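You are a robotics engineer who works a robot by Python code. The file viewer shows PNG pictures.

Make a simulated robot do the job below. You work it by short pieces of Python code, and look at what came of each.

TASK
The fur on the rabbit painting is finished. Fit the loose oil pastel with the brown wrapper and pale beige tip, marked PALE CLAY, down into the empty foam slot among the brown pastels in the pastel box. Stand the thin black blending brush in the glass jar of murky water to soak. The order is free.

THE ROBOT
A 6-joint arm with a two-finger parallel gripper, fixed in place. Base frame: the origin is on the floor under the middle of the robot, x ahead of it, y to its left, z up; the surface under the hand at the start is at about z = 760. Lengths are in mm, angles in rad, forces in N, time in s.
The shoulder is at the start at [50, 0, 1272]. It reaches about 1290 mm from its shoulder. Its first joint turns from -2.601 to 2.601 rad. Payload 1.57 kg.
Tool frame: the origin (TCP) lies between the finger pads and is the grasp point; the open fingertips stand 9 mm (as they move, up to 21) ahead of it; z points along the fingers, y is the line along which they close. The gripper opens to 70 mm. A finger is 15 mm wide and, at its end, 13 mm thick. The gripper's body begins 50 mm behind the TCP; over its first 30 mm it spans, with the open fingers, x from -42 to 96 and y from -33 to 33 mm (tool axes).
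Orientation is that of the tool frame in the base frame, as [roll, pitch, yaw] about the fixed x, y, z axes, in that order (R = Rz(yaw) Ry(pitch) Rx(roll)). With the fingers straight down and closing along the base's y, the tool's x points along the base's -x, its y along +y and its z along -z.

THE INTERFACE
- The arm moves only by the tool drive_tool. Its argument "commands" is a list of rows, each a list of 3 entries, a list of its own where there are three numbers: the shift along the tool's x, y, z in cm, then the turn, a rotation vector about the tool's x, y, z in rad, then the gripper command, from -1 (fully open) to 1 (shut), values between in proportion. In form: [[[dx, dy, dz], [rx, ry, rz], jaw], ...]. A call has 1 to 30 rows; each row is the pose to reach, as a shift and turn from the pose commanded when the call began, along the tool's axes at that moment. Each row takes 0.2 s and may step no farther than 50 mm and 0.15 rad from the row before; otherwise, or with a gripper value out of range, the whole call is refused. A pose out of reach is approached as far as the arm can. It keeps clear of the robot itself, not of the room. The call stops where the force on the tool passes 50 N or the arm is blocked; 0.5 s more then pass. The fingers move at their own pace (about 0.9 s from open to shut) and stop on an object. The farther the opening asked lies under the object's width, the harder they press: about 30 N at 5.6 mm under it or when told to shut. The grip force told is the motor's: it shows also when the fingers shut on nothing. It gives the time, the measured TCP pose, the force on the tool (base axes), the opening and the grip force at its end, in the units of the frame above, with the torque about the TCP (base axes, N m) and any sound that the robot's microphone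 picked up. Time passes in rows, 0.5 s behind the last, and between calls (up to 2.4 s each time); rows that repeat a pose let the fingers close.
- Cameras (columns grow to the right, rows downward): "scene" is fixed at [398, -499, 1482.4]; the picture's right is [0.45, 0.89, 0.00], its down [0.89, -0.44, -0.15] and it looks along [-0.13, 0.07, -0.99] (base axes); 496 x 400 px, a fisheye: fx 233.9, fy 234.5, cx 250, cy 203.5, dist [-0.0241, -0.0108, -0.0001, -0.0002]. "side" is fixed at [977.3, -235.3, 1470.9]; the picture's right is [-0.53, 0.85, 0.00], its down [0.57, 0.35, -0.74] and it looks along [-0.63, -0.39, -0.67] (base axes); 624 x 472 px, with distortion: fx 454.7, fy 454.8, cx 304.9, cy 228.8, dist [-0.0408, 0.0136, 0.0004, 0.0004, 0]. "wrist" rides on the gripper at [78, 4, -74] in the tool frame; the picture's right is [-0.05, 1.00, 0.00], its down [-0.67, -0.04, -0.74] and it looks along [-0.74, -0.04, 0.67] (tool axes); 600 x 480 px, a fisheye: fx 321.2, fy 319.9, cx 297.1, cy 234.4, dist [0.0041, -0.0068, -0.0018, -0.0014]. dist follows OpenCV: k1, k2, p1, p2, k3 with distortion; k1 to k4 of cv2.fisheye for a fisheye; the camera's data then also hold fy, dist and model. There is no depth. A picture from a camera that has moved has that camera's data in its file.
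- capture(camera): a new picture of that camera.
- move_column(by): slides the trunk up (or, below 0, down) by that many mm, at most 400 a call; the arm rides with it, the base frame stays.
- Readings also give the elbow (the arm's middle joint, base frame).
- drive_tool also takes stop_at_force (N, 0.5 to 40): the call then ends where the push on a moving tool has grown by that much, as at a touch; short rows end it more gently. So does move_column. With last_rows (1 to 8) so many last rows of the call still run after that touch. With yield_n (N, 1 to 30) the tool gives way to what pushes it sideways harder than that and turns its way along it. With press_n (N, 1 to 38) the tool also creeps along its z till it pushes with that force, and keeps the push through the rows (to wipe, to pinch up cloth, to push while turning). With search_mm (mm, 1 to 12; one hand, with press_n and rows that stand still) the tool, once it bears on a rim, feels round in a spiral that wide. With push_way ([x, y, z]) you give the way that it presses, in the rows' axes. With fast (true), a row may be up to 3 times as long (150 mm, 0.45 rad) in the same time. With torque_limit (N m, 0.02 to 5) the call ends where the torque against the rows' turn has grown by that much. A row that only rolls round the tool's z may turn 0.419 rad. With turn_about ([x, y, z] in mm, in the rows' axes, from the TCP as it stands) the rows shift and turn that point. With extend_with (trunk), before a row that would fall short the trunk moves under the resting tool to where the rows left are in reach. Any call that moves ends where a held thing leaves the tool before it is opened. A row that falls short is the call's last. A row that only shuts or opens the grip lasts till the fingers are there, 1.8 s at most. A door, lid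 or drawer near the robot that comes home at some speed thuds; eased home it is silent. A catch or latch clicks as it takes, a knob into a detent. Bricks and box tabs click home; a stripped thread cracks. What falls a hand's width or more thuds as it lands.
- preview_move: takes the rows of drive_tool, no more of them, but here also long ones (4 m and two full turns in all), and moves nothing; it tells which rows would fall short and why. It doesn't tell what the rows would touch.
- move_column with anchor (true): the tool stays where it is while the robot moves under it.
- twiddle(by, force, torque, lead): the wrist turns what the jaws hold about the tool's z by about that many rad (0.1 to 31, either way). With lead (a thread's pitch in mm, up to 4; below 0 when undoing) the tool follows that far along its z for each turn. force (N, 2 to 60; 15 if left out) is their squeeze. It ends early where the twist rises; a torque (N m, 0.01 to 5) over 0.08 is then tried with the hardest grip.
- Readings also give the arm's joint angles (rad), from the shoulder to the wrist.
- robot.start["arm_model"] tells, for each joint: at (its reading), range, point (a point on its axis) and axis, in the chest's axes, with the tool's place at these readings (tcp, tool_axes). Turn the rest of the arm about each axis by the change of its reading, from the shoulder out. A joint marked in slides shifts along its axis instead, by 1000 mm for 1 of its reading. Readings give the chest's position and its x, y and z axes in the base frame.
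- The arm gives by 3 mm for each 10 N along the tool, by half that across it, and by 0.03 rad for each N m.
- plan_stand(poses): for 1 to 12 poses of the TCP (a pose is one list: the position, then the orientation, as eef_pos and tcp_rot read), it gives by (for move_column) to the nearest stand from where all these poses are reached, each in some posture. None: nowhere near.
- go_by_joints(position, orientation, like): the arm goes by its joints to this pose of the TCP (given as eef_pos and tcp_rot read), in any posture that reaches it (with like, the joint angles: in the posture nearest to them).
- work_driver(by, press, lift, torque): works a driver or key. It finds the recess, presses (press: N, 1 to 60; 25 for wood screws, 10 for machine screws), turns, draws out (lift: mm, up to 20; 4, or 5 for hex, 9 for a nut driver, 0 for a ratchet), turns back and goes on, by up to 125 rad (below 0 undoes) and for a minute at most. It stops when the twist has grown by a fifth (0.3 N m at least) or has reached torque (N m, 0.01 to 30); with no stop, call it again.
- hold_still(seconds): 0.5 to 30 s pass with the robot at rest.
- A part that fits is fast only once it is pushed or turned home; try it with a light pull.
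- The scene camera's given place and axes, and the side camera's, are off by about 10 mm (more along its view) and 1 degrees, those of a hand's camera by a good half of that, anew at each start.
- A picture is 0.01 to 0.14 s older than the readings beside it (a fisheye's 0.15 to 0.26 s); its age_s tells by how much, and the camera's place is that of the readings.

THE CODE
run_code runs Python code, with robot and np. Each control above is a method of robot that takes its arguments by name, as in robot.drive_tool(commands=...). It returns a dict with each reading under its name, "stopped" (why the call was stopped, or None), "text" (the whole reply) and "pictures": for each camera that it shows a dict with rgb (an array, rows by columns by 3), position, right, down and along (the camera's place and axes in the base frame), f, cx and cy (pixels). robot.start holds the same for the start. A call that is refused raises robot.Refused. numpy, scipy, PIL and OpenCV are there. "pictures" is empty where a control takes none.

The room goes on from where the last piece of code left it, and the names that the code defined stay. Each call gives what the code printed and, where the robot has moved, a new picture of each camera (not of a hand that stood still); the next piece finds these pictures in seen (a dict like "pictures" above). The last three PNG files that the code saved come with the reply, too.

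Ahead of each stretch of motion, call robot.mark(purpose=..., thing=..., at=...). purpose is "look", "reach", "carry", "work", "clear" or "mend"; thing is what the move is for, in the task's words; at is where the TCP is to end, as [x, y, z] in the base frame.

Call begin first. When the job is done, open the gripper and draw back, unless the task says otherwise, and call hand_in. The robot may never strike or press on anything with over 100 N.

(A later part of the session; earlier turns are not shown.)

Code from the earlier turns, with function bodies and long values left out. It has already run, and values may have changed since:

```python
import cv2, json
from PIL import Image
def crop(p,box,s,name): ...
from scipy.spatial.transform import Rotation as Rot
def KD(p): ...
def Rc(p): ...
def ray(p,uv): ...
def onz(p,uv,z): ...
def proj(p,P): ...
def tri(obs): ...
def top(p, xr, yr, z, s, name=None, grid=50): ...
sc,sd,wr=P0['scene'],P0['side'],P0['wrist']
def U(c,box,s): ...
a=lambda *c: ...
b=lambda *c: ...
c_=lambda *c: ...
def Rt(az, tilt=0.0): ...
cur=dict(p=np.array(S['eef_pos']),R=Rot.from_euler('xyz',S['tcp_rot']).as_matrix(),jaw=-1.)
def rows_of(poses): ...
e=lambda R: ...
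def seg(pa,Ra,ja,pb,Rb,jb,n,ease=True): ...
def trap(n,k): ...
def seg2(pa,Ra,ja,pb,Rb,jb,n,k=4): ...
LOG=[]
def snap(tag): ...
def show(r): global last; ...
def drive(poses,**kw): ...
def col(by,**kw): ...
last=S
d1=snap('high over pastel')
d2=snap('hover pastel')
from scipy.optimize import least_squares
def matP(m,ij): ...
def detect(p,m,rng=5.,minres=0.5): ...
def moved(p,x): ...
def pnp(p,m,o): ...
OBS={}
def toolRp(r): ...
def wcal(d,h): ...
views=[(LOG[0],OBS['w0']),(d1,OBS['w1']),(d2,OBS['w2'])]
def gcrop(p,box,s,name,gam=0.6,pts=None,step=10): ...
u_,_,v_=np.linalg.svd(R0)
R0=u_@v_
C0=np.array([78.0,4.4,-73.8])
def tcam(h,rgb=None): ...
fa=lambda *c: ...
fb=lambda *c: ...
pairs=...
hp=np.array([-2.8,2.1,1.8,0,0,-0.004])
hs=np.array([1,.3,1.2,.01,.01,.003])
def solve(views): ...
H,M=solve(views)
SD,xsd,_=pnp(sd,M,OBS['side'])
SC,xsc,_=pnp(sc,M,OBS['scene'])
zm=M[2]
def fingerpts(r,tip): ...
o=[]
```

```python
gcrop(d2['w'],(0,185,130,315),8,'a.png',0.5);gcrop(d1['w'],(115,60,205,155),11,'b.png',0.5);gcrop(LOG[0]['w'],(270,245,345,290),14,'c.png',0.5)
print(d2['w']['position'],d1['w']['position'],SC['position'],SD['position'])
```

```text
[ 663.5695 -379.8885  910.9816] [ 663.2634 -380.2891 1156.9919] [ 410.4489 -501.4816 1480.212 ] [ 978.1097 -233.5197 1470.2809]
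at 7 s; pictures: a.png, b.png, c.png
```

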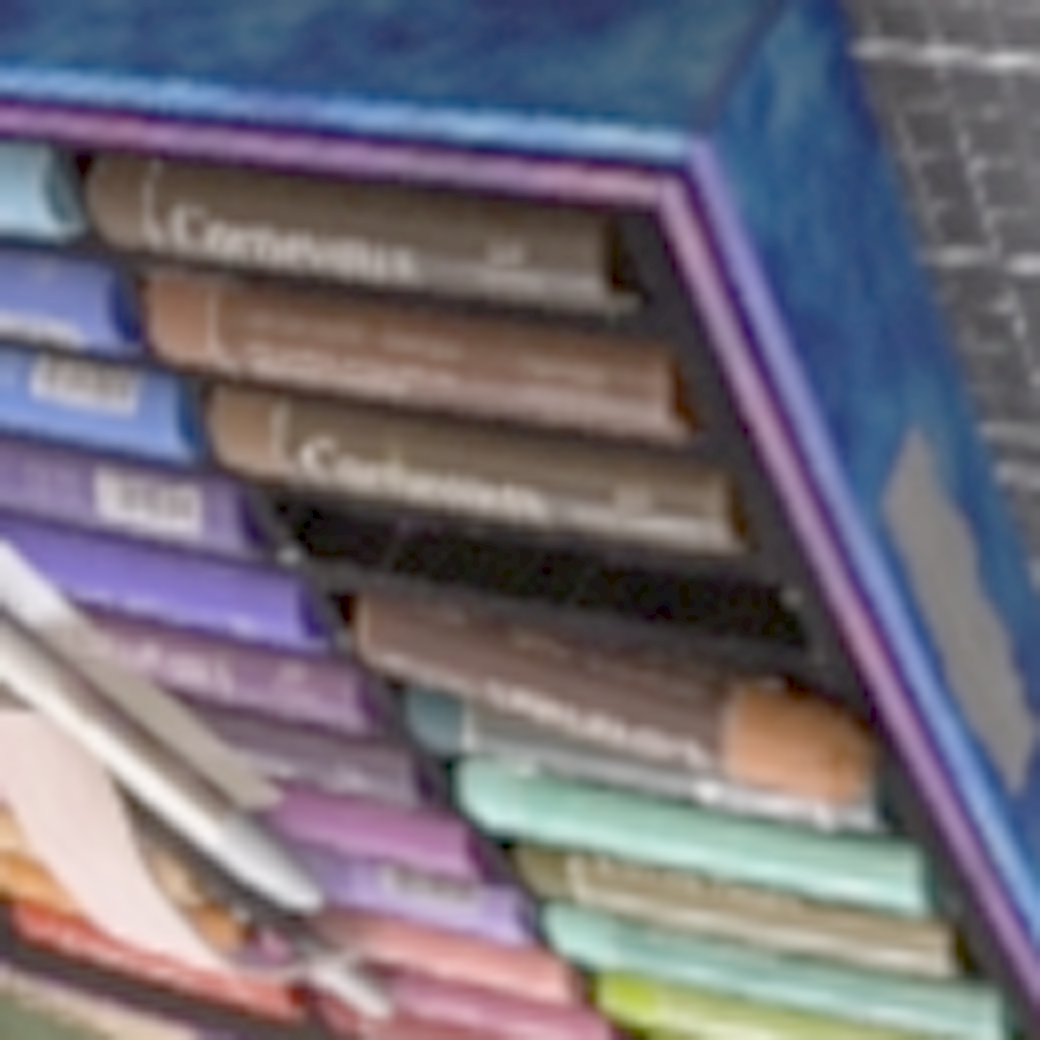

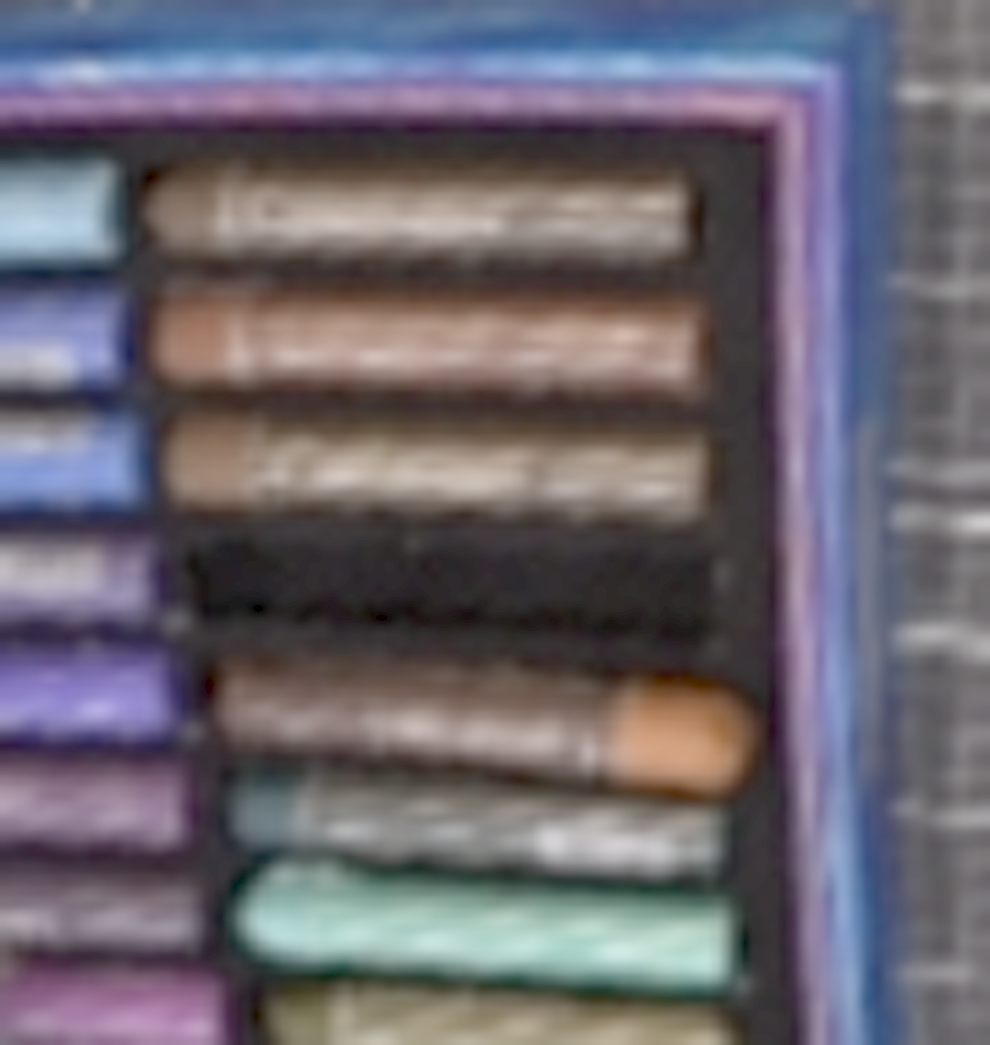

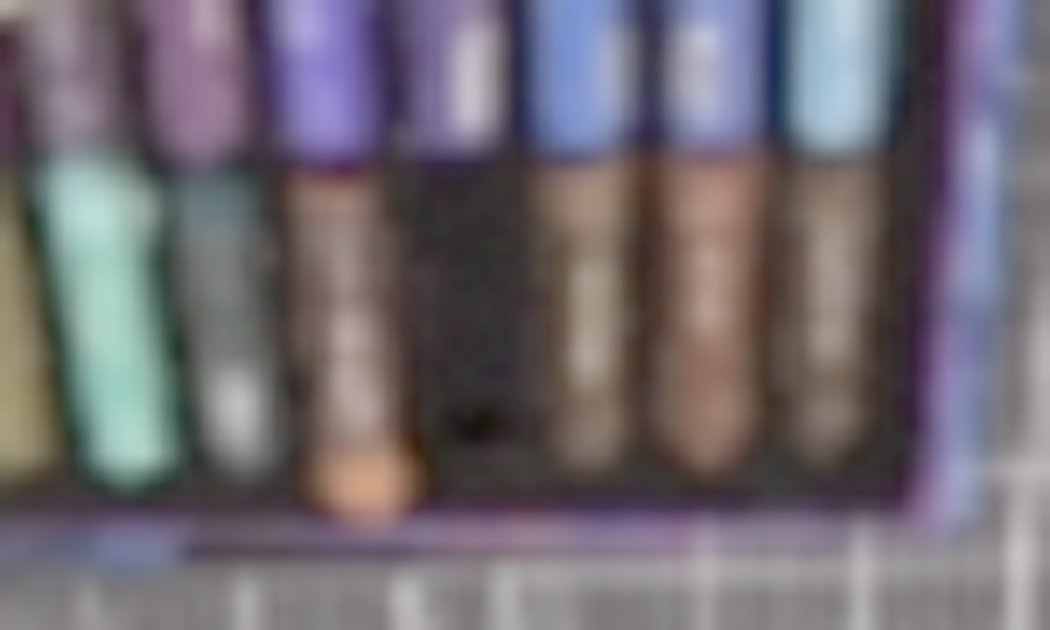

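```python
A2=lambda *c:(d2['w'],U(c,(0,185),8));A1=lambda *c:(d1['w'],U(c,(115,60),11));A0=lambda *c:(LOG[0]['w'],U(c,(270,245),14))
for n,o in dict(slot_far_minus=[A2(812,648),A1(718,642)],slot_near_minus=[A2(303,553),A1(198,618)],slot_far_plus=[A2(778,588),A1(710,555)],slot_near_plus=[A2(272,502),A1(188,538)],
 box_rim=[A2(697,148),A1(830,72)],box_rim_in=[A2(668,188),A1(792,108)],orange=[A2(800,742),A1(680,738),A0(366,478)],
 C_letter=[A2(315,458),A1(283,480)],barcode=[A2(150,503),A1(50,567)]).items(): print(n,tri(o))
# far silhouettes of neighbours as cut with their centre planes
def ony(p,uv,y):
    d=ray(p,uv)[0];return p['position']+d*(y-p['position'][1])/d[1],d
for n,o,y in (('reg',A2(500,520),-567.7),('reg',A1(450,516),-567.7),('thick rear',A2(385,668),-602.5),('thick rear',A1(250,745),-602.5),('thick front',A2(745,782),-602.5),('thick front',A1(620,785),-602.5),('thick front near',A1(620,678),-602.5)):
    P,d=ony(*o,y);print(n,P,'r factor',np.hypot(d[1],d[2])/abs(d[1]))
```

```text
slot_far_minus (array([ 534.7009, -590.3565,  778.689 ]), [array([0.2, 0.1]), array([-0.1, -0.1])])
slot_near_minus (array([ 463.0741, -590.0106,  778.6573]), [array([0.3, 0.2]), array([-0.2, -0.2])])
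slot_far_plus (array([ 535.2121, -577.6532,  780.2286]), [array([-0.4, -0.2]), array([0.2, 0.1])])
slot_near_plus (array([ 464.5342, -578.3495,  779.9357]), [array([-0.5, -0.3]), array([0.3, 0.3])])
box_rim (array([ 552.0144, -512.5383,  784.2738]), [array([0.1, 0.1]), array([-0.1, -0.1])])
box_rim_in (array([ 547.7659, -516.9517,  784.7325]), [array([0.1, 0.1]), array([-0. , -0.1])])
orange (array([ 531.6283, -600.9479,  784.9348]), [array([0. , 1.2]), array([ 0.2, -0.1]), array([ 0.2, -0.4])])
C_letter (array([ 478.3639, -568.7577,  780.4429]), [array([0.5, 0.4]), array([-0.3, -0.3])])
barcode (array([ 444.0203, -581.4001,  781.5647]), [array([0.2, 0.1]), array([-0.1, -0.1])])
reg [ 506.705  -567.7     784.4491] r factor 1.205777410547057
reg [ 506.0954 -567.7     791.916 ] r factor 2.1896789137238426
thick rear [ 471.7222 -602.5     783.711 ] r factor 1.1518937385747714
thick rear [ 474.0229 -602.5     789.6276] r factor 1.9321359571086472
thick front [ 525.5237 -602.5     788.9121] r factor 1.1404779684934898
thick front [ 526.514  -602.5     794.7101] r factor 1.9126016863609778
thick front near [ 517.6519 -602.5     768.1849] r factor 2.0153219174363577
at 7 s; pictures: none, as the robot has not moved
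```

```python
robot.mark(purpose='reach',thing='loose PALE CLAY oil pastel',at=[674,-456,780])
col(-55,stop_at_force=4)
d3=snap('round pastel')
def addview(d,mr=0.5):
    p=wcal(d,H);q=p
    for it in range(3):
        o=detect(q,M,6 if it==0 else 3,mr);q,x,er=pnp(p,M,o)
    res=np.linalg.norm(proj(q,matP(M,o[:,:2]))-o[:,2:],axis=1);o=o[res<0.8]
    d['w']=q;d['o']=o;d['x']=x
    tc=tcam(H);Rw=Rc(q)@Rc(tc).T;d['Rv']=Rw;d['pv']=q['position']-Rw@tc['position']
    print(d['tag'],len(o),x,er,'\n  tcp by vision',d['pv'],Rot.from_matrix(Rw).as_euler('xyz'),'reading',d['r']['eef_pos'],d['r']['tcp_rot'])
for d in(d1,d2,d3):addview(d)
gcrop(d3['w'],(190,90,410,330),4,'a.png',0.7)
gcrop(d3['side'],(250,350,330,430),10,'b.png',0.7)
```

```text
{'t': 11.5, 'stopped': 'the force on the tool changed by as much as was asked; the commanded pose is now the measured one', 'eef_pos': [673.2, -455.1, 783.1], 'tcp_rot': [3.139, -0.001, 1.782], 'contact_force': [1.2, -0.3, 4.7], 'torque': [-0.03, 0.07, 0.04], 'width': 30.2, 'grip_force': 0.3, 'joint angles': [0.632, 0.0, 0.15, 0.141, 0.002, -1.571, 0.728], 'chest position': [-1.1, 0.4, 969.0]}
  > stopped: the force on the tool changed by as much as was asked; the commanded pose is now the measured one
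high over pastel 88 [ 0.4323  1.1761 -0.7539 -0.0011  0.0009  0.0004] 0.06655572973050994 
  tcp by vision [ 673.0973 -455.6818 1084.6052] [ 3.1404 -0.0018  1.7801] reading [672.4, -456.3, 1085.0] [3.139, -0.003, 1.78]
hover pastel 56 [ 0.0415 -0.4361  2.782  -0.0008 -0.0005 -0.001 ] 0.05675141877233614 
  tcp by vision [ 673.2713 -455.7401  838.8073] [ 3.1396 -0.0021  1.7816] reading [673.9, -456.0, 835.9] [3.139, -0.003, 1.782]
round pastel 36 [ 0.2282 -1.803  -3.0148 -0.0007 -0.0009 -0.0015] 0.05128065724352382 
  tcp by vision [ 672.6736 -455.6753  780.472 ] [ 3.1395 -0.0013  1.7816] reading [673.2, -455.1, 783.1] [3.139, -0.001, 1.782]
at 12 s; pictures: scene, wrist, side, a.png, b.png
```

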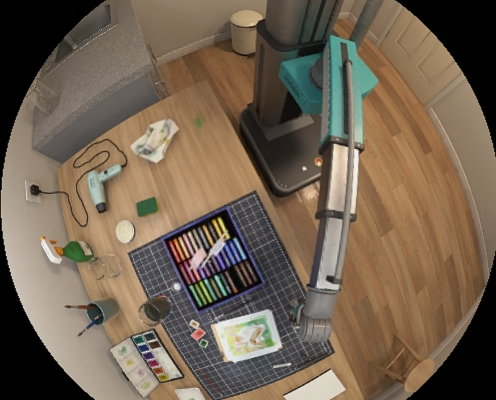

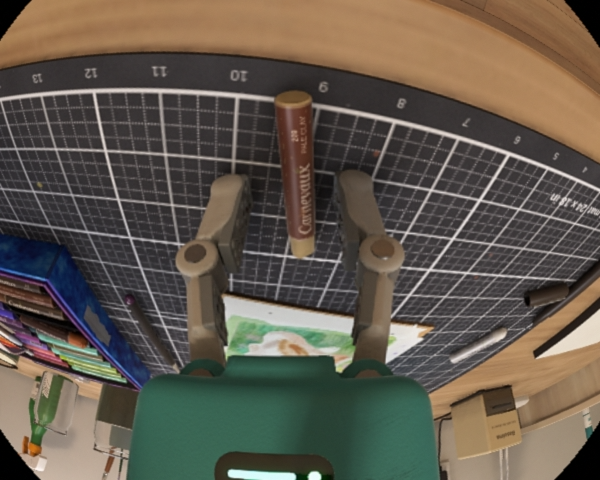

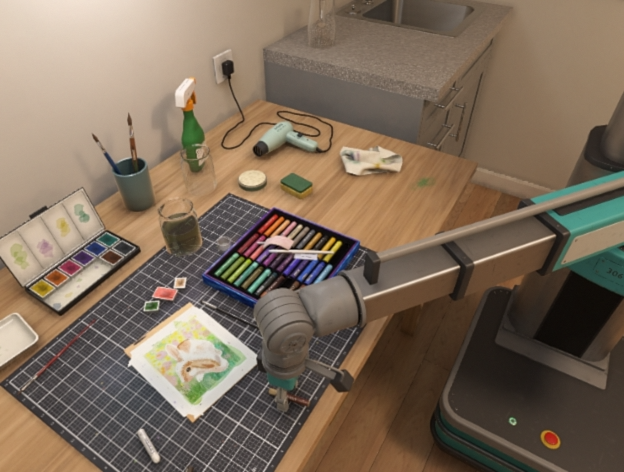

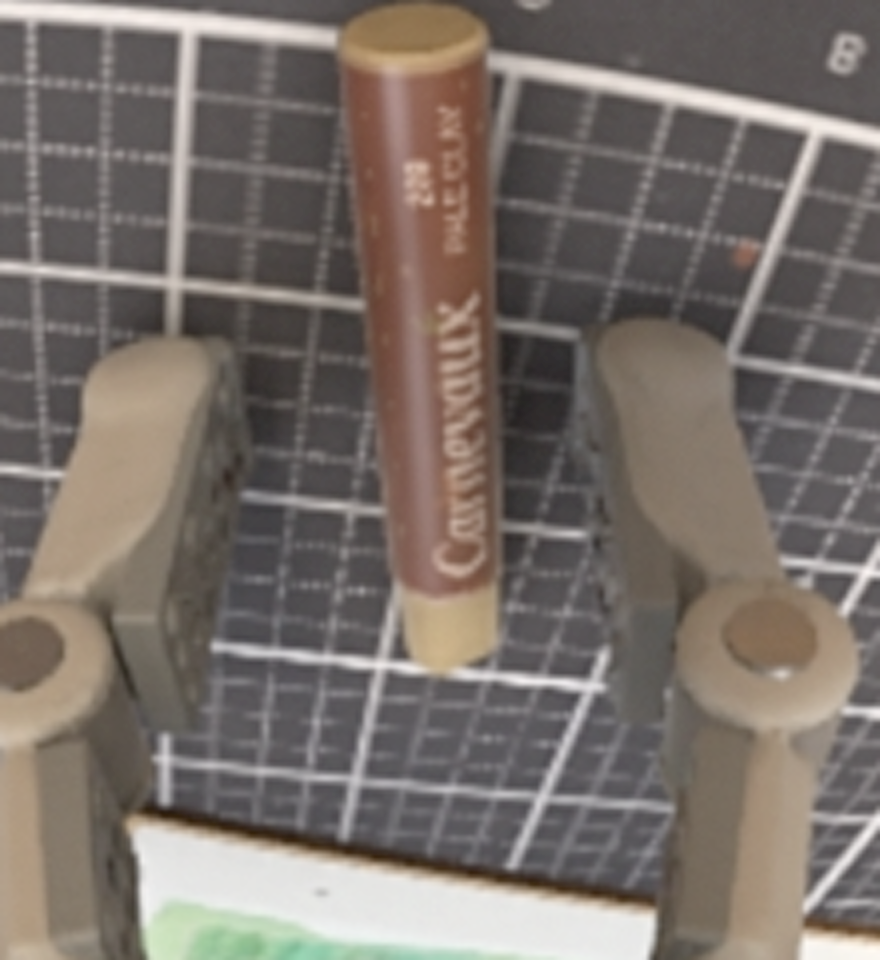

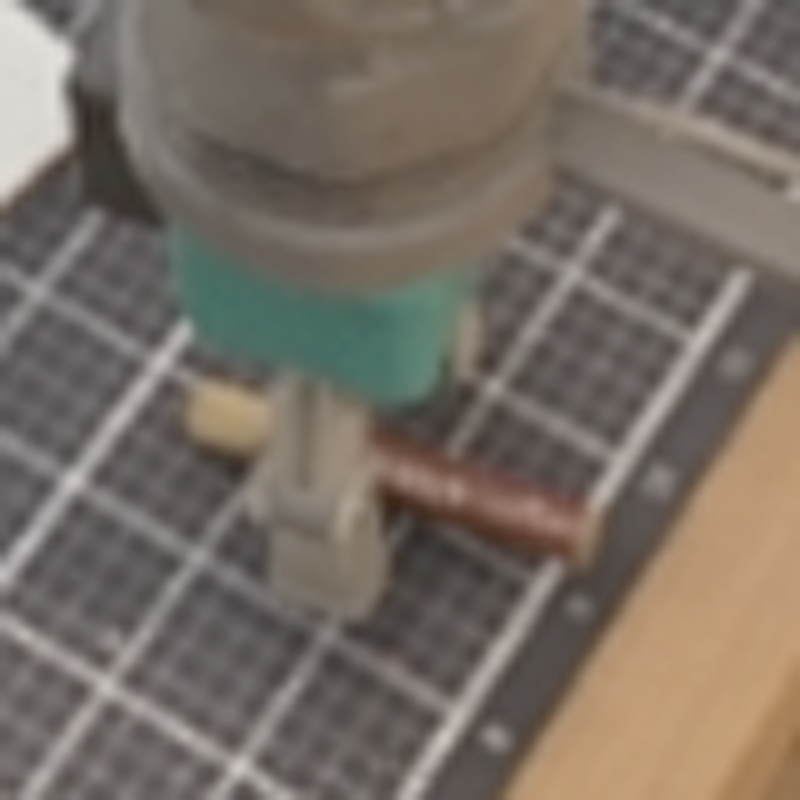

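```python
def snap(tag):
    d={c:robot.capture(camera=c)['pictures'][c] for c in('side','scene','wrist')}
    d['tag']=tag; d['r']=last; LOG.append(d); return d
d3b=snap('touch');addview(d3b)
def solve(views):
    def f(x):
        h=x[:6];m=np.r_[x[6:10],25.4,25.4];res=[(h-hp)/hs]
        for n,(d,o) in enumerate(views):
            e_=x[10+6*n:16+6*n]
            res+= [(proj(moved(wcal(d,h),e_),matP(m,o[:,:2]))-o[:,2:]).ravel()/0.3,e_[:3]/(5 if d is d2 else 0.6),e_[3:]/0.0012]
        return np.concatenate(res)
    x0=np.r_[hp,905,-420,760,0,np.zeros(6*len(views))]
    s=least_squares(f,x0,loss='soft_l1',x_scale='jac');sdv=np.sqrt(np.diag(np.linalg.inv(s.jac.T@s.jac)))
    print('h',s.x[:6],'\n  sd',sdv[:6],'\nmat',s.x[6:10],'\n  sd',sdv[6:10]);print(s.x[10:].reshape(-1,6),s.cost)
    for n,(d,o) in enumerate(views): d['w']=moved(wcal(d,s.x[:6]),s.x[10+6*n:16+6*n])
    return s.x[:6],np.r_[s.x[6:10],25.4,25.4]
views=[(LOG[0],OBS['w0']),(d1,d1['o']),(d2,d2['o']),(d3b,d3b['o'])]
H,M=solve(views)
SD,xsd,_=pnp(sd,M,OBS['side']);SC,xsc,_=pnp(sc,M,OBS['scene'])
addview(d3b)
cur['p']=np.array(last['eef_pos']);cur['R']=toolRp(last)[0]
robot.mark(purpose='reach',thing='loose PALE CLAY oil pastel',at=[673,-455,786.5])
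col(3.5)
d4=snap('grasp height');addview(d4)
top(d3b['w'],(640,710),(-500,-400),M[2]+5.4,10,'a.png',grid=10)
```

```text
touch 36 [ 0.2275 -1.8035 -3.0145 -0.0007 -0.0009 -0.0015] 0.050368228760802936 
  tcp by vision [ 672.6736 -455.6754  780.4721] [ 3.1395 -0.0013  1.7816] reading [673.2, -455.1, 783.1] [3.139, -0.001, 1.782]
h [-2.4405  2.114   1.8058  0.0081 -0.0016 -0.0037] 
  sd [0.8518 0.2952 1.2    0.0008 0.0009 0.0019] 
mat [ 904.4021 -421.6498  761.7011   -0.0006] 
  sd [0.5671 1.6412 1.4015 0.002 ]
[[-0.0968 -0.0462  0.1121 -0.0003 -0.0003  0.0003]
 [ 0.0522  1.5721  0.5163  0.0005  0.0007  0.001 ]
 [-0.1456  0.3234  4.3448 -0.0001 -0.0003 -0.0004]
 [ 0.0458 -1.0359 -1.3574 -0.     -0.0006 -0.0009]] 28.6060772647839
touch 36 [ 0.0437 -1.0311 -1.3726 -0.0001 -0.0006 -0.0009] 0.047628266753861226 
  tcp by vision [ 672.514  -454.8549  782.0672] [ 3.1397 -0.0019  1.7822] reading [673.2, -455.1, 783.1] [3.139, -0.001, 1.782]
{'t': 12.2, 'stopped': None, 'eef_pos': [673.2, -455.0, 786.3], 'tcp_rot': [3.139, -0.003, 1.782], 'contact_force': [-0.5, 0.2, 0.2], 'torque': [0.01, 0.01, 0.03], 'width': 30.2, 'grip_force': 0.0, 'joint angles': [0.632, 0.0, 0.15, 0.141, 0.003, -1.571, 0.728], 'chest position': [-1.5, 0.1, 972.9]}
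grasp height 37 [ 0.3244  0.2073 -0.8505  0.0002  0.001  -0.0001] 0.056472481111654815 
  tcp by vision [ 672.775  -454.8544  785.2284] [ 3.1399 -0.0027  1.7822] reading [673.2, -455.0, 786.3] [3.139, -0.003, 1.782]
at 12 s; pictures: scene, wrist, side, a.png
```

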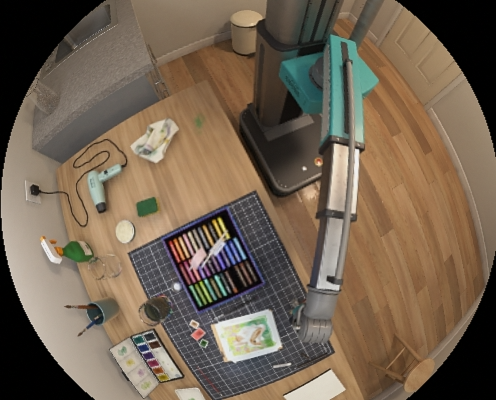

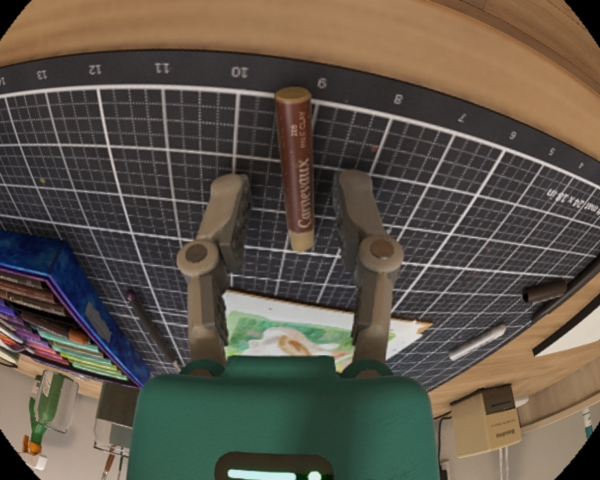

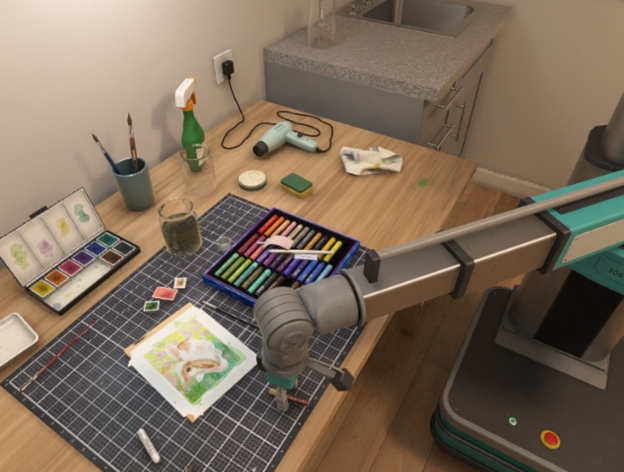

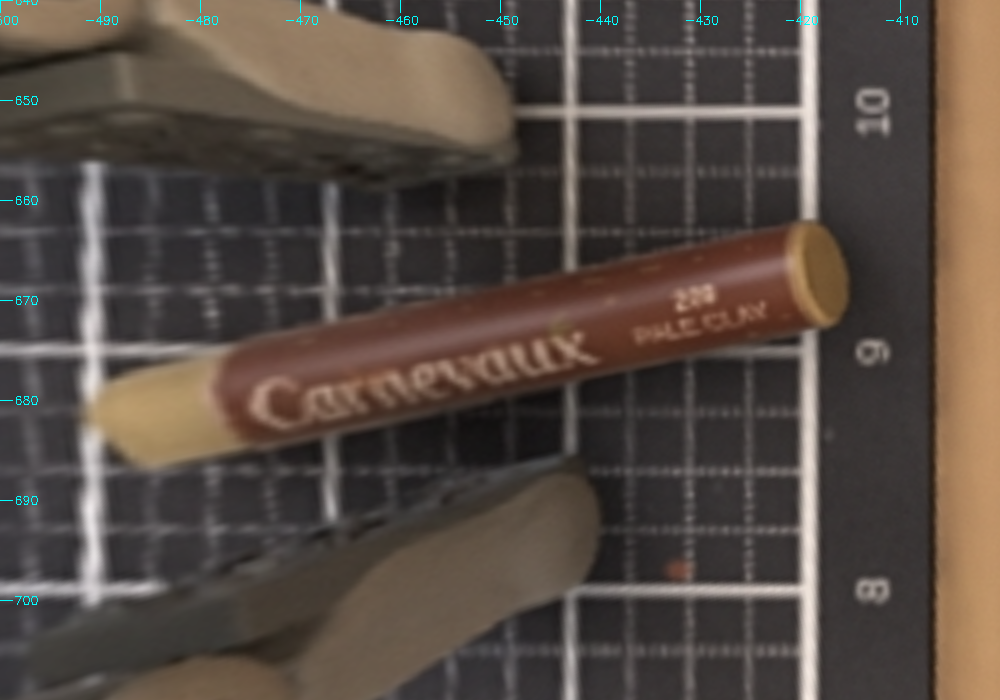

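```python
J=lambda w:1-2*w/70
drive([(cur['p'],cur['R'],J(20)),(cur['p'],cur['R'],J(13)),(cur['p'],cur['R'],J(8.6))])
d5=snap('gripped');addview(d5)
gcrop(d5['w'],(190,70,410,310),4,'a.png',0.7)
```

```text
{'t': 13.8, 'stopped': None, 'eef_pos': [673.6, -456.2, 786.7], 'tcp_rot': [3.139, -0.003, 1.782], 'contact_force': [0.0, -0.5, 0.1], 'torque': [0.0, -0.01, -0.02], 'width': 10.9, 'grip_force': 13.3, 'joint angles': [0.632, 0.0, 0.15, 0.141, 0.003, -1.571, 0.728], 'chest position': [0.2, -0.6, 973.6]}
  > mean force: [-0.16, 0.02, 0.11]
gripped 40 [-0.7086  0.9134  0.4884  0.0003  0.0009  0.001 ] 0.05808388021382882 
  tcp by vision [ 672.8607 -454.9103  785.9245] [ 3.1395 -0.0032  1.7822] reading [673.6, -456.2, 786.7] [3.139, -0.003, 1.782]
at 14 s; pictures: scene, wrist, side, a.png
```

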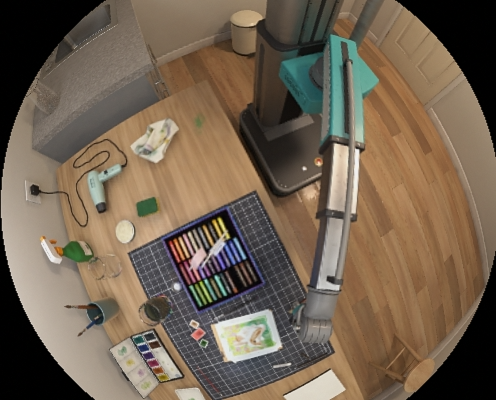

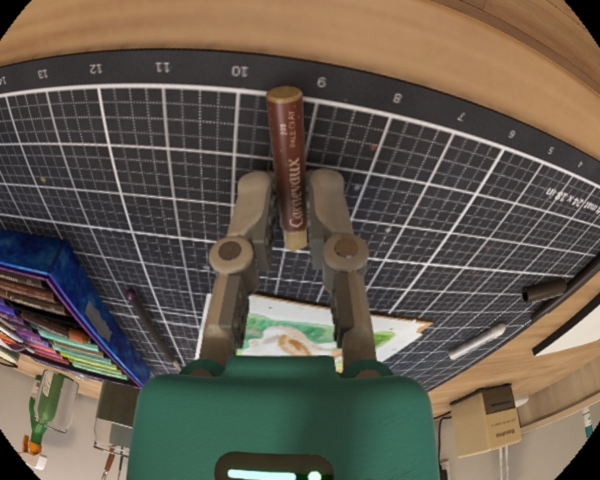

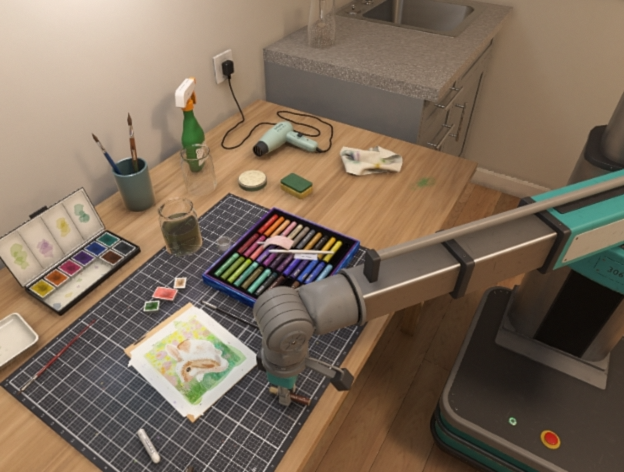

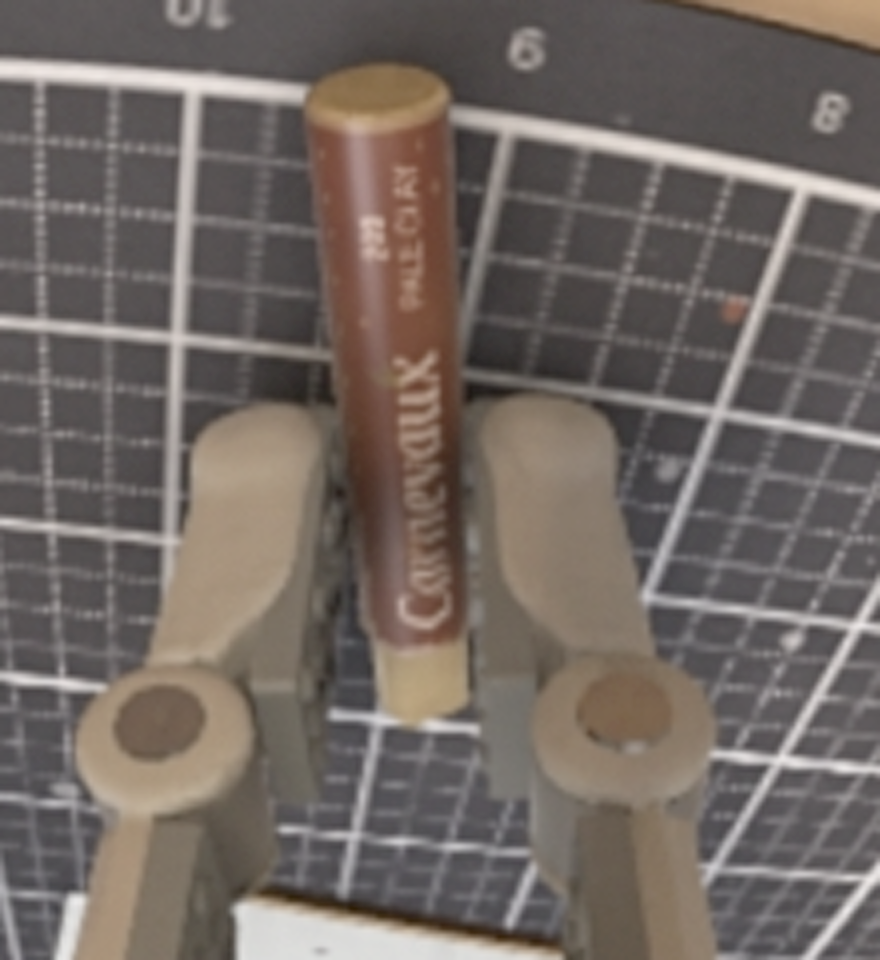

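```python
cs=[tri(o)[0] for o in ([A2(812,648),A1(718,642)],[A2(303,553),A1(198,618)],[A2(778,588),A1(710,555)],[A2(272,502),A1(188,538)])]
slot=np.mean(cs,0);print(np.array(cs),slot)
tgt=[slot[0]+2.8,slot[1]-0.5]
robot.mark(purpose='carry',thing='PALE CLAY oil pastel to the empty foam slot',at=[float(tgt[0]),float(tgt[1]),808])
col(48)
d6=snap('lifted');addview(d6)
ps=seg2(cur['p'],cur['R'],cur['jaw'],[*tgt,cur['p'][2]],Rt(180),cur['jaw'],14,3)
pv=robot.preview_move(commands=rows_of(ps))['text'];print(pv)
if last['width']>9.5 and pv.startswith('every'):
    drive(ps)
    d7=snap('over slot');addview(d7)
    gcrop(d7['w'],(190,40,410,280),4,'a.png',0.55)
```

```text
[[ 535.0199 -590.1235  780.4629]
 [ 463.5028 -589.8337  780.4277]
 [ 535.5259 -577.4352  782.0039]
 [ 464.9584 -578.1851  781.7075]] [ 499.7518 -583.8943  781.1505]
{'t': 15.0, 'stopped': None, 'eef_pos': [673.7, -455.7, 833.9], 'tcp_rot': [3.139, -0.003, 1.782], 'contact_force': [0.0, -1.5, -0.3], 'torque': [-0.02, -0.01, -0.01], 'width': 10.9, 'grip_force': 14.0, 'joint angles': [0.632, 0.0, 0.152, 0.141, 0.003, -1.571, 0.728], 'chest position': [0.3, -0.8, 1020.2]}
lifted 56 [ 0.9546 -0.5156  0.3921  0.0004  0.002  -0.0002] 0.05820408181634207 
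  tcp by vision [ 673.1998 -454.9839  834.1735] [ 3.1397 -0.0027  1.782 ] reading [673.7, -455.7, 833.9] [3.139, -0.003, 1.782]
every row is in reach
{'t': 18.1, 'stopped': None, 'eef_pos': [502.2, -585.0, 833.3], 'tcp_rot': [-3.14, -0.004, -3.14], 'contact_force': [0.2, -0.1, -0.2], 'torque': [0.0, 0.02, -0.01], 'width': 10.9, 'grip_force': 13.5, 'joint angles': [0.911, 0.0, 0.134, 0.126, -0.003, -1.574, -0.915], 'chest position': [-0.8, -0.7, 1019.8]}
over slot 27 [ 1.5565  3.0493  0.4325  0.0001 -0.0005 -0.0161] 0.05762040516322031 
  tcp by vision [ 502.431  -582.1313  833.7803] [ 3.1415 -0.0031  3.1284] reading [502.2, -585.0, 833.3] [-3.14, -0.004, -3.14]
at 18 s; pictures: scene, wrist, side, a.png
```

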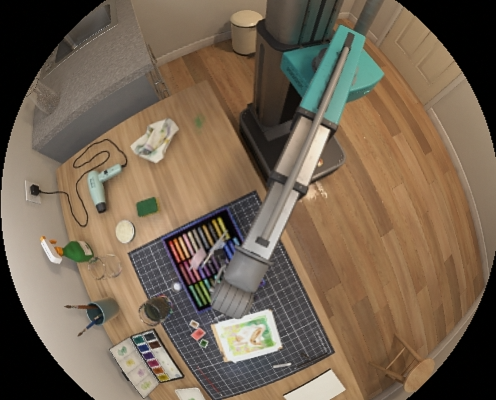

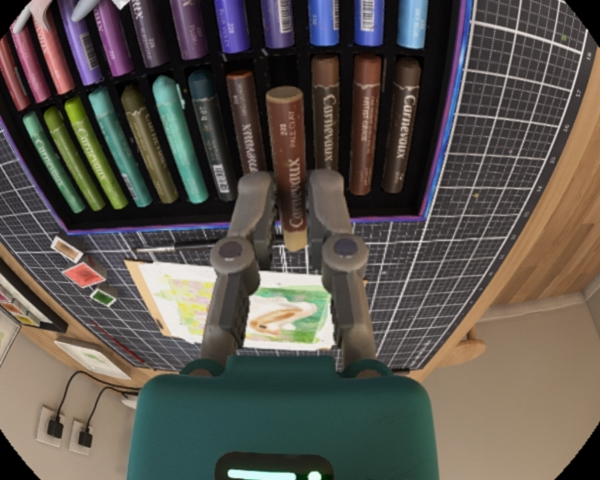

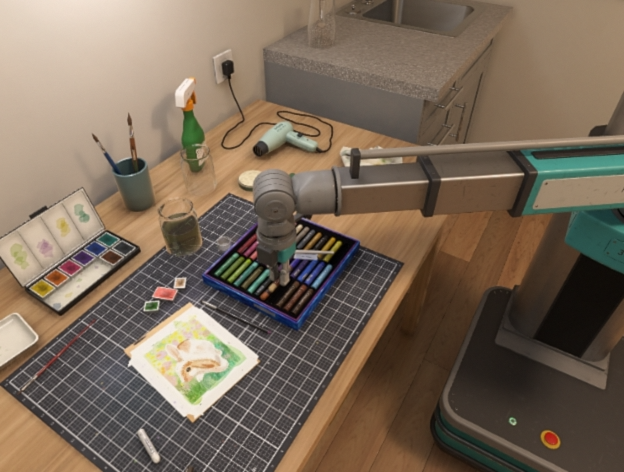

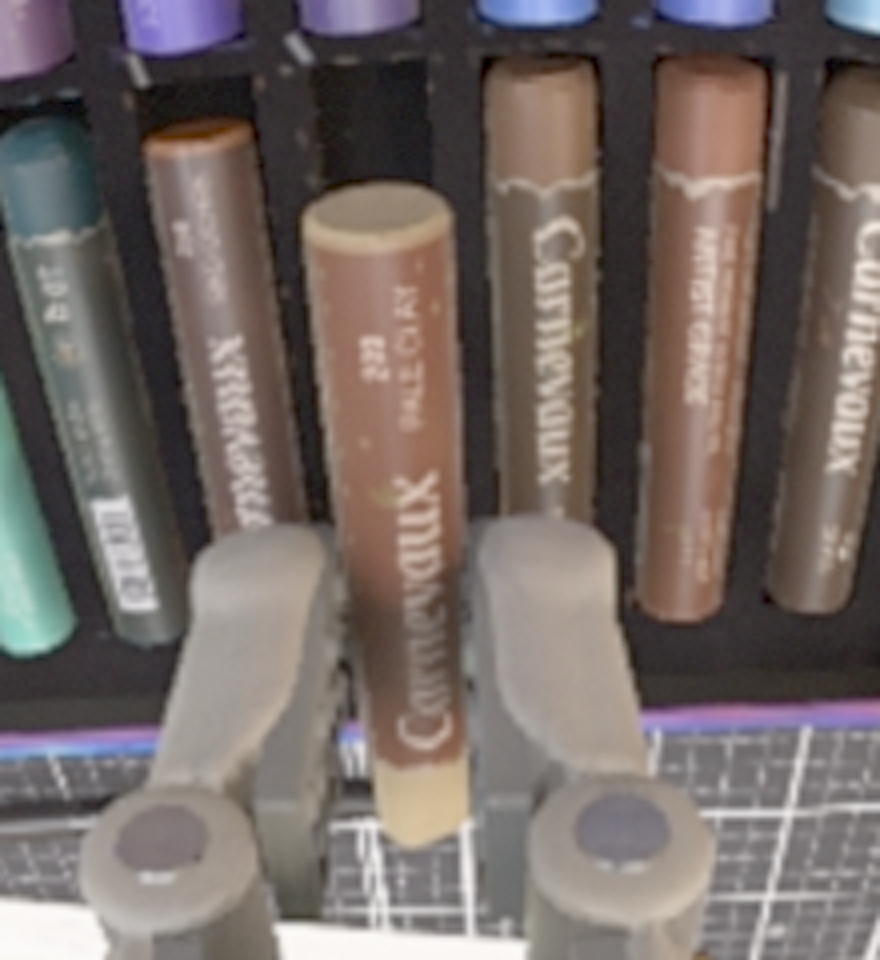

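```python
d7=snap('over slot');addview(d7,0.4)
def gam(o,g=0.5): return (255*(o/255.)**g).astype(np.uint8)
o1=top(d7['w'],(450,550),(-615,-555),781.2,10,grid=10)
o2=top(d7['w'],(450,550),(-615,-555),d7['pv'][2]-18.7,10,grid=10)
Image.fromarray(gam(np.hstack([o1,o2]),0.45)).save('a.png')
o3=top(d6['w'],(450,550),(-615,-555),781.2,10,grid=10);o4=top(d1['w'],(450,550),(-615,-555),781.2,10,grid=10)
Image.fromarray(gam(np.hstack([o3,o4]),0.45)).save('b.png')
print(tri([(d7['w'],U((298,47),(190,40),4)),A2(290,557),A1(180,625)]))
```

```text
over slot 35 [ 1.5787  3.0561  0.4573  0.     -0.0004 -0.0161] 0.05786626754701274 
  tcp by vision [ 502.4406 -582.1275  833.7924] [ 3.1415 -0.0033  3.1284] reading [502.2, -585.0, 833.3] [-3.14, -0.004, -3.14]
(array([ 460.6881, -590.7908,  780.5056]), [array([-0.6,  0.6]), array([0.2, 0. ]), array([-0.2, -0.2])])
at 18 s; pictures: a.png, b.png
```

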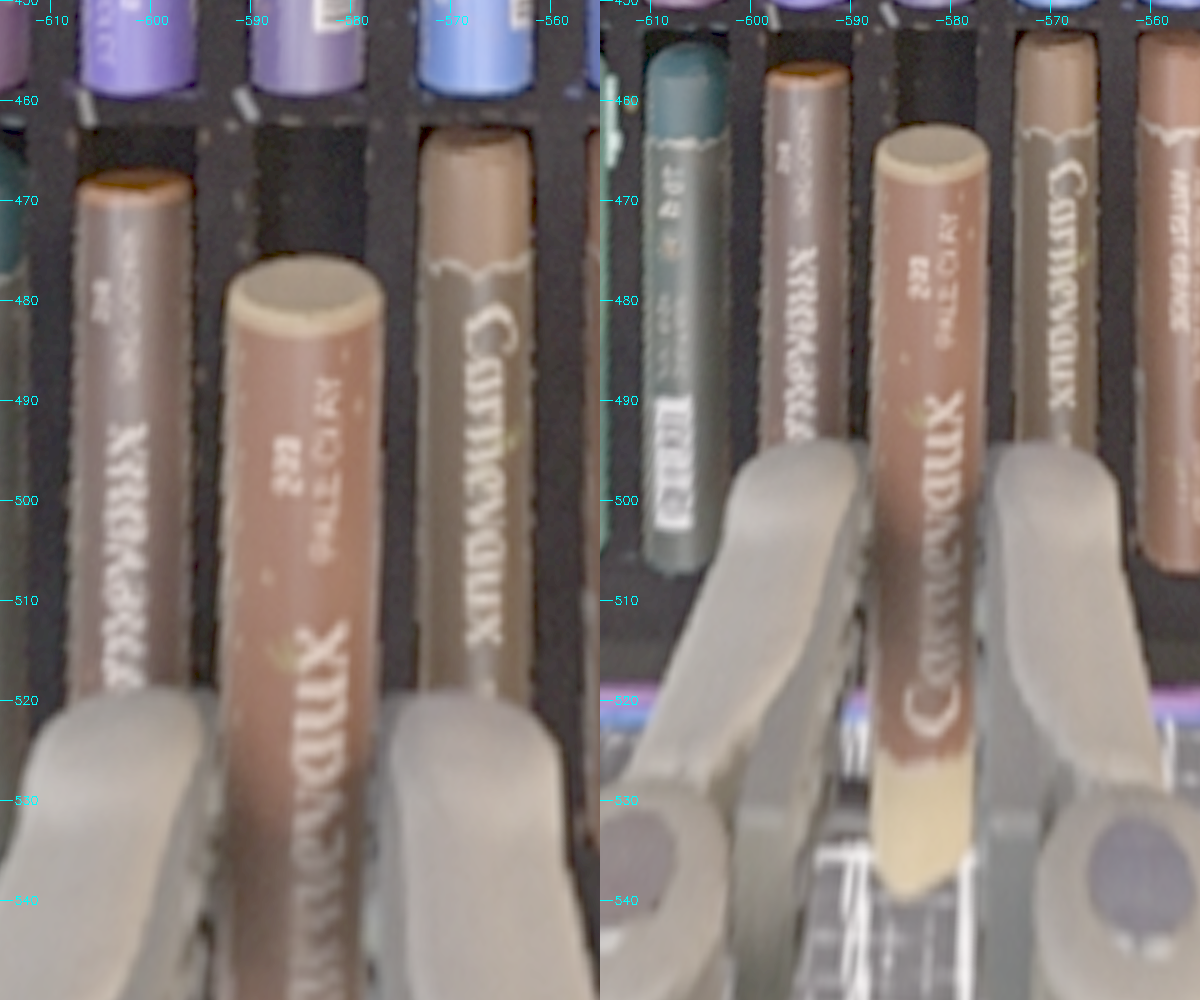

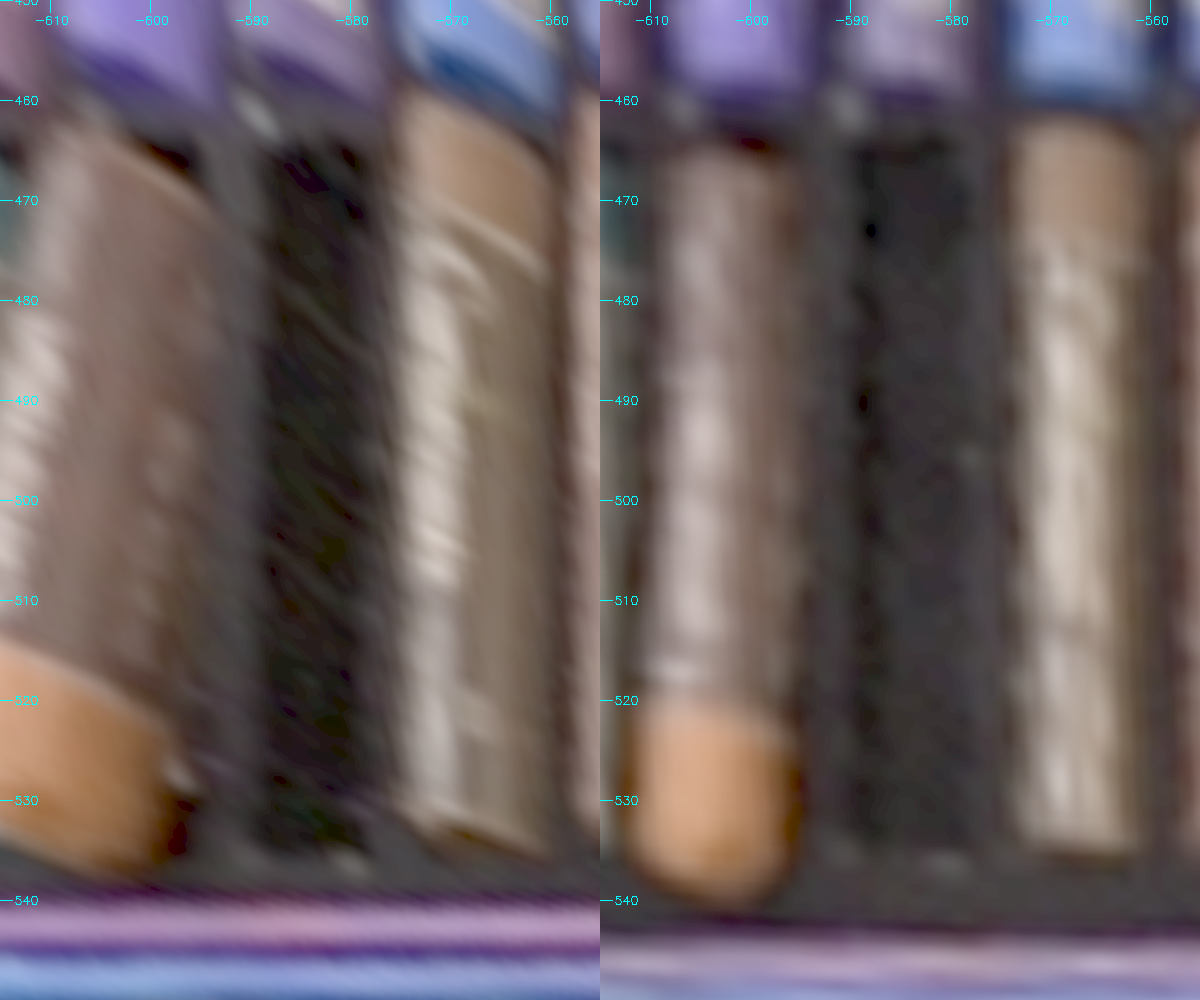

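```python
def nudge(dx,dy,dyaw=0.,jaw=None,n=2,**kw):
    j=cur['jaw'] if jaw is None else jaw
    return drive(seg2(cur['p'],cur['R'],cur['jaw'],cur['p']+[dx,dy,0],Rot.from_rotvec([0,0,dyaw]).as_matrix()@cur['R'],j,n,1),**kw)
robot.mark(purpose='carry',thing='PALE CLAY oil pastel into the empty foam slot',at=[501,-586,806])
nudge(-1.3,-1.8,0.012)
col(-29,stop_at_force=2)
d8=snap('down at slot');addview(d8,0.4)
o1=top(d8['w'],(450,550),(-615,-555),781.0,10,grid=10)
o2=top(d8['w'],(450,550),(-615,-555),d8['pv'][2]-18.7,10,grid=10)
Image.fromarray(gam(np.hstack([o1,o2]),0.45)).save('a.png')
gcrop(d8['w'],(190,40,410,280),4,'b.png',0.55)
gcrop(d8['side'],(240,255,320,335),10,'c.png',0.6)
```

```text
{'t': 18.7, 'stopped': None, 'eef_pos': [500.9, -584.9, 833.8], 'tcp_rot': [-3.141, -0.006, -3.131], 'contact_force': [0.1, 0.3, 0.2], 'torque': [-0.02, -0.03, 0.0], 'width': 10.9, 'grip_force': 13.4, 'joint angles': [0.913, 0.0, 0.134, 0.126, -0.003, -1.574, -0.925], 'chest position': [-0.9, -0.7, 1019.8]}
{'t': 21.0, 'stopped': 'the force on the tool changed by as much as was asked; the commanded pose is now the measured one', 'eef_pos': [501.7, -586.0, 809.0], 'tcp_rot': [-3.139, -0.004, -3.132], 'contact_force': [1.1, 0.1, 4.9], 'torque': [-0.04, -0.06, -0.03], 'width': 10.9, 'grip_force': 13.4, 'joint angles': [0.913, 0.0, 0.134, 0.126, -0.003, -1.571, -0.923], 'chest position': [0.4, -1.0, 996.0]}
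  > stopped: the force on the tool changed by as much as was asked; the commanded pose is now the measured one
down at slot 25 [-0.8844 -0.1074  0.3968 -0.0003 -0.0013  0.0016] 0.1013540806172557 
  tcp by vision [ 500.1008 -585.334   808.9342] [-3.1384 -0.0022 -3.1299] reading [501.7, -586.0, 809.0] [-3.139, -0.004, -3.132]
at 21 s; pictures: scene, wrist, side, a.png, b.png, c.png
```

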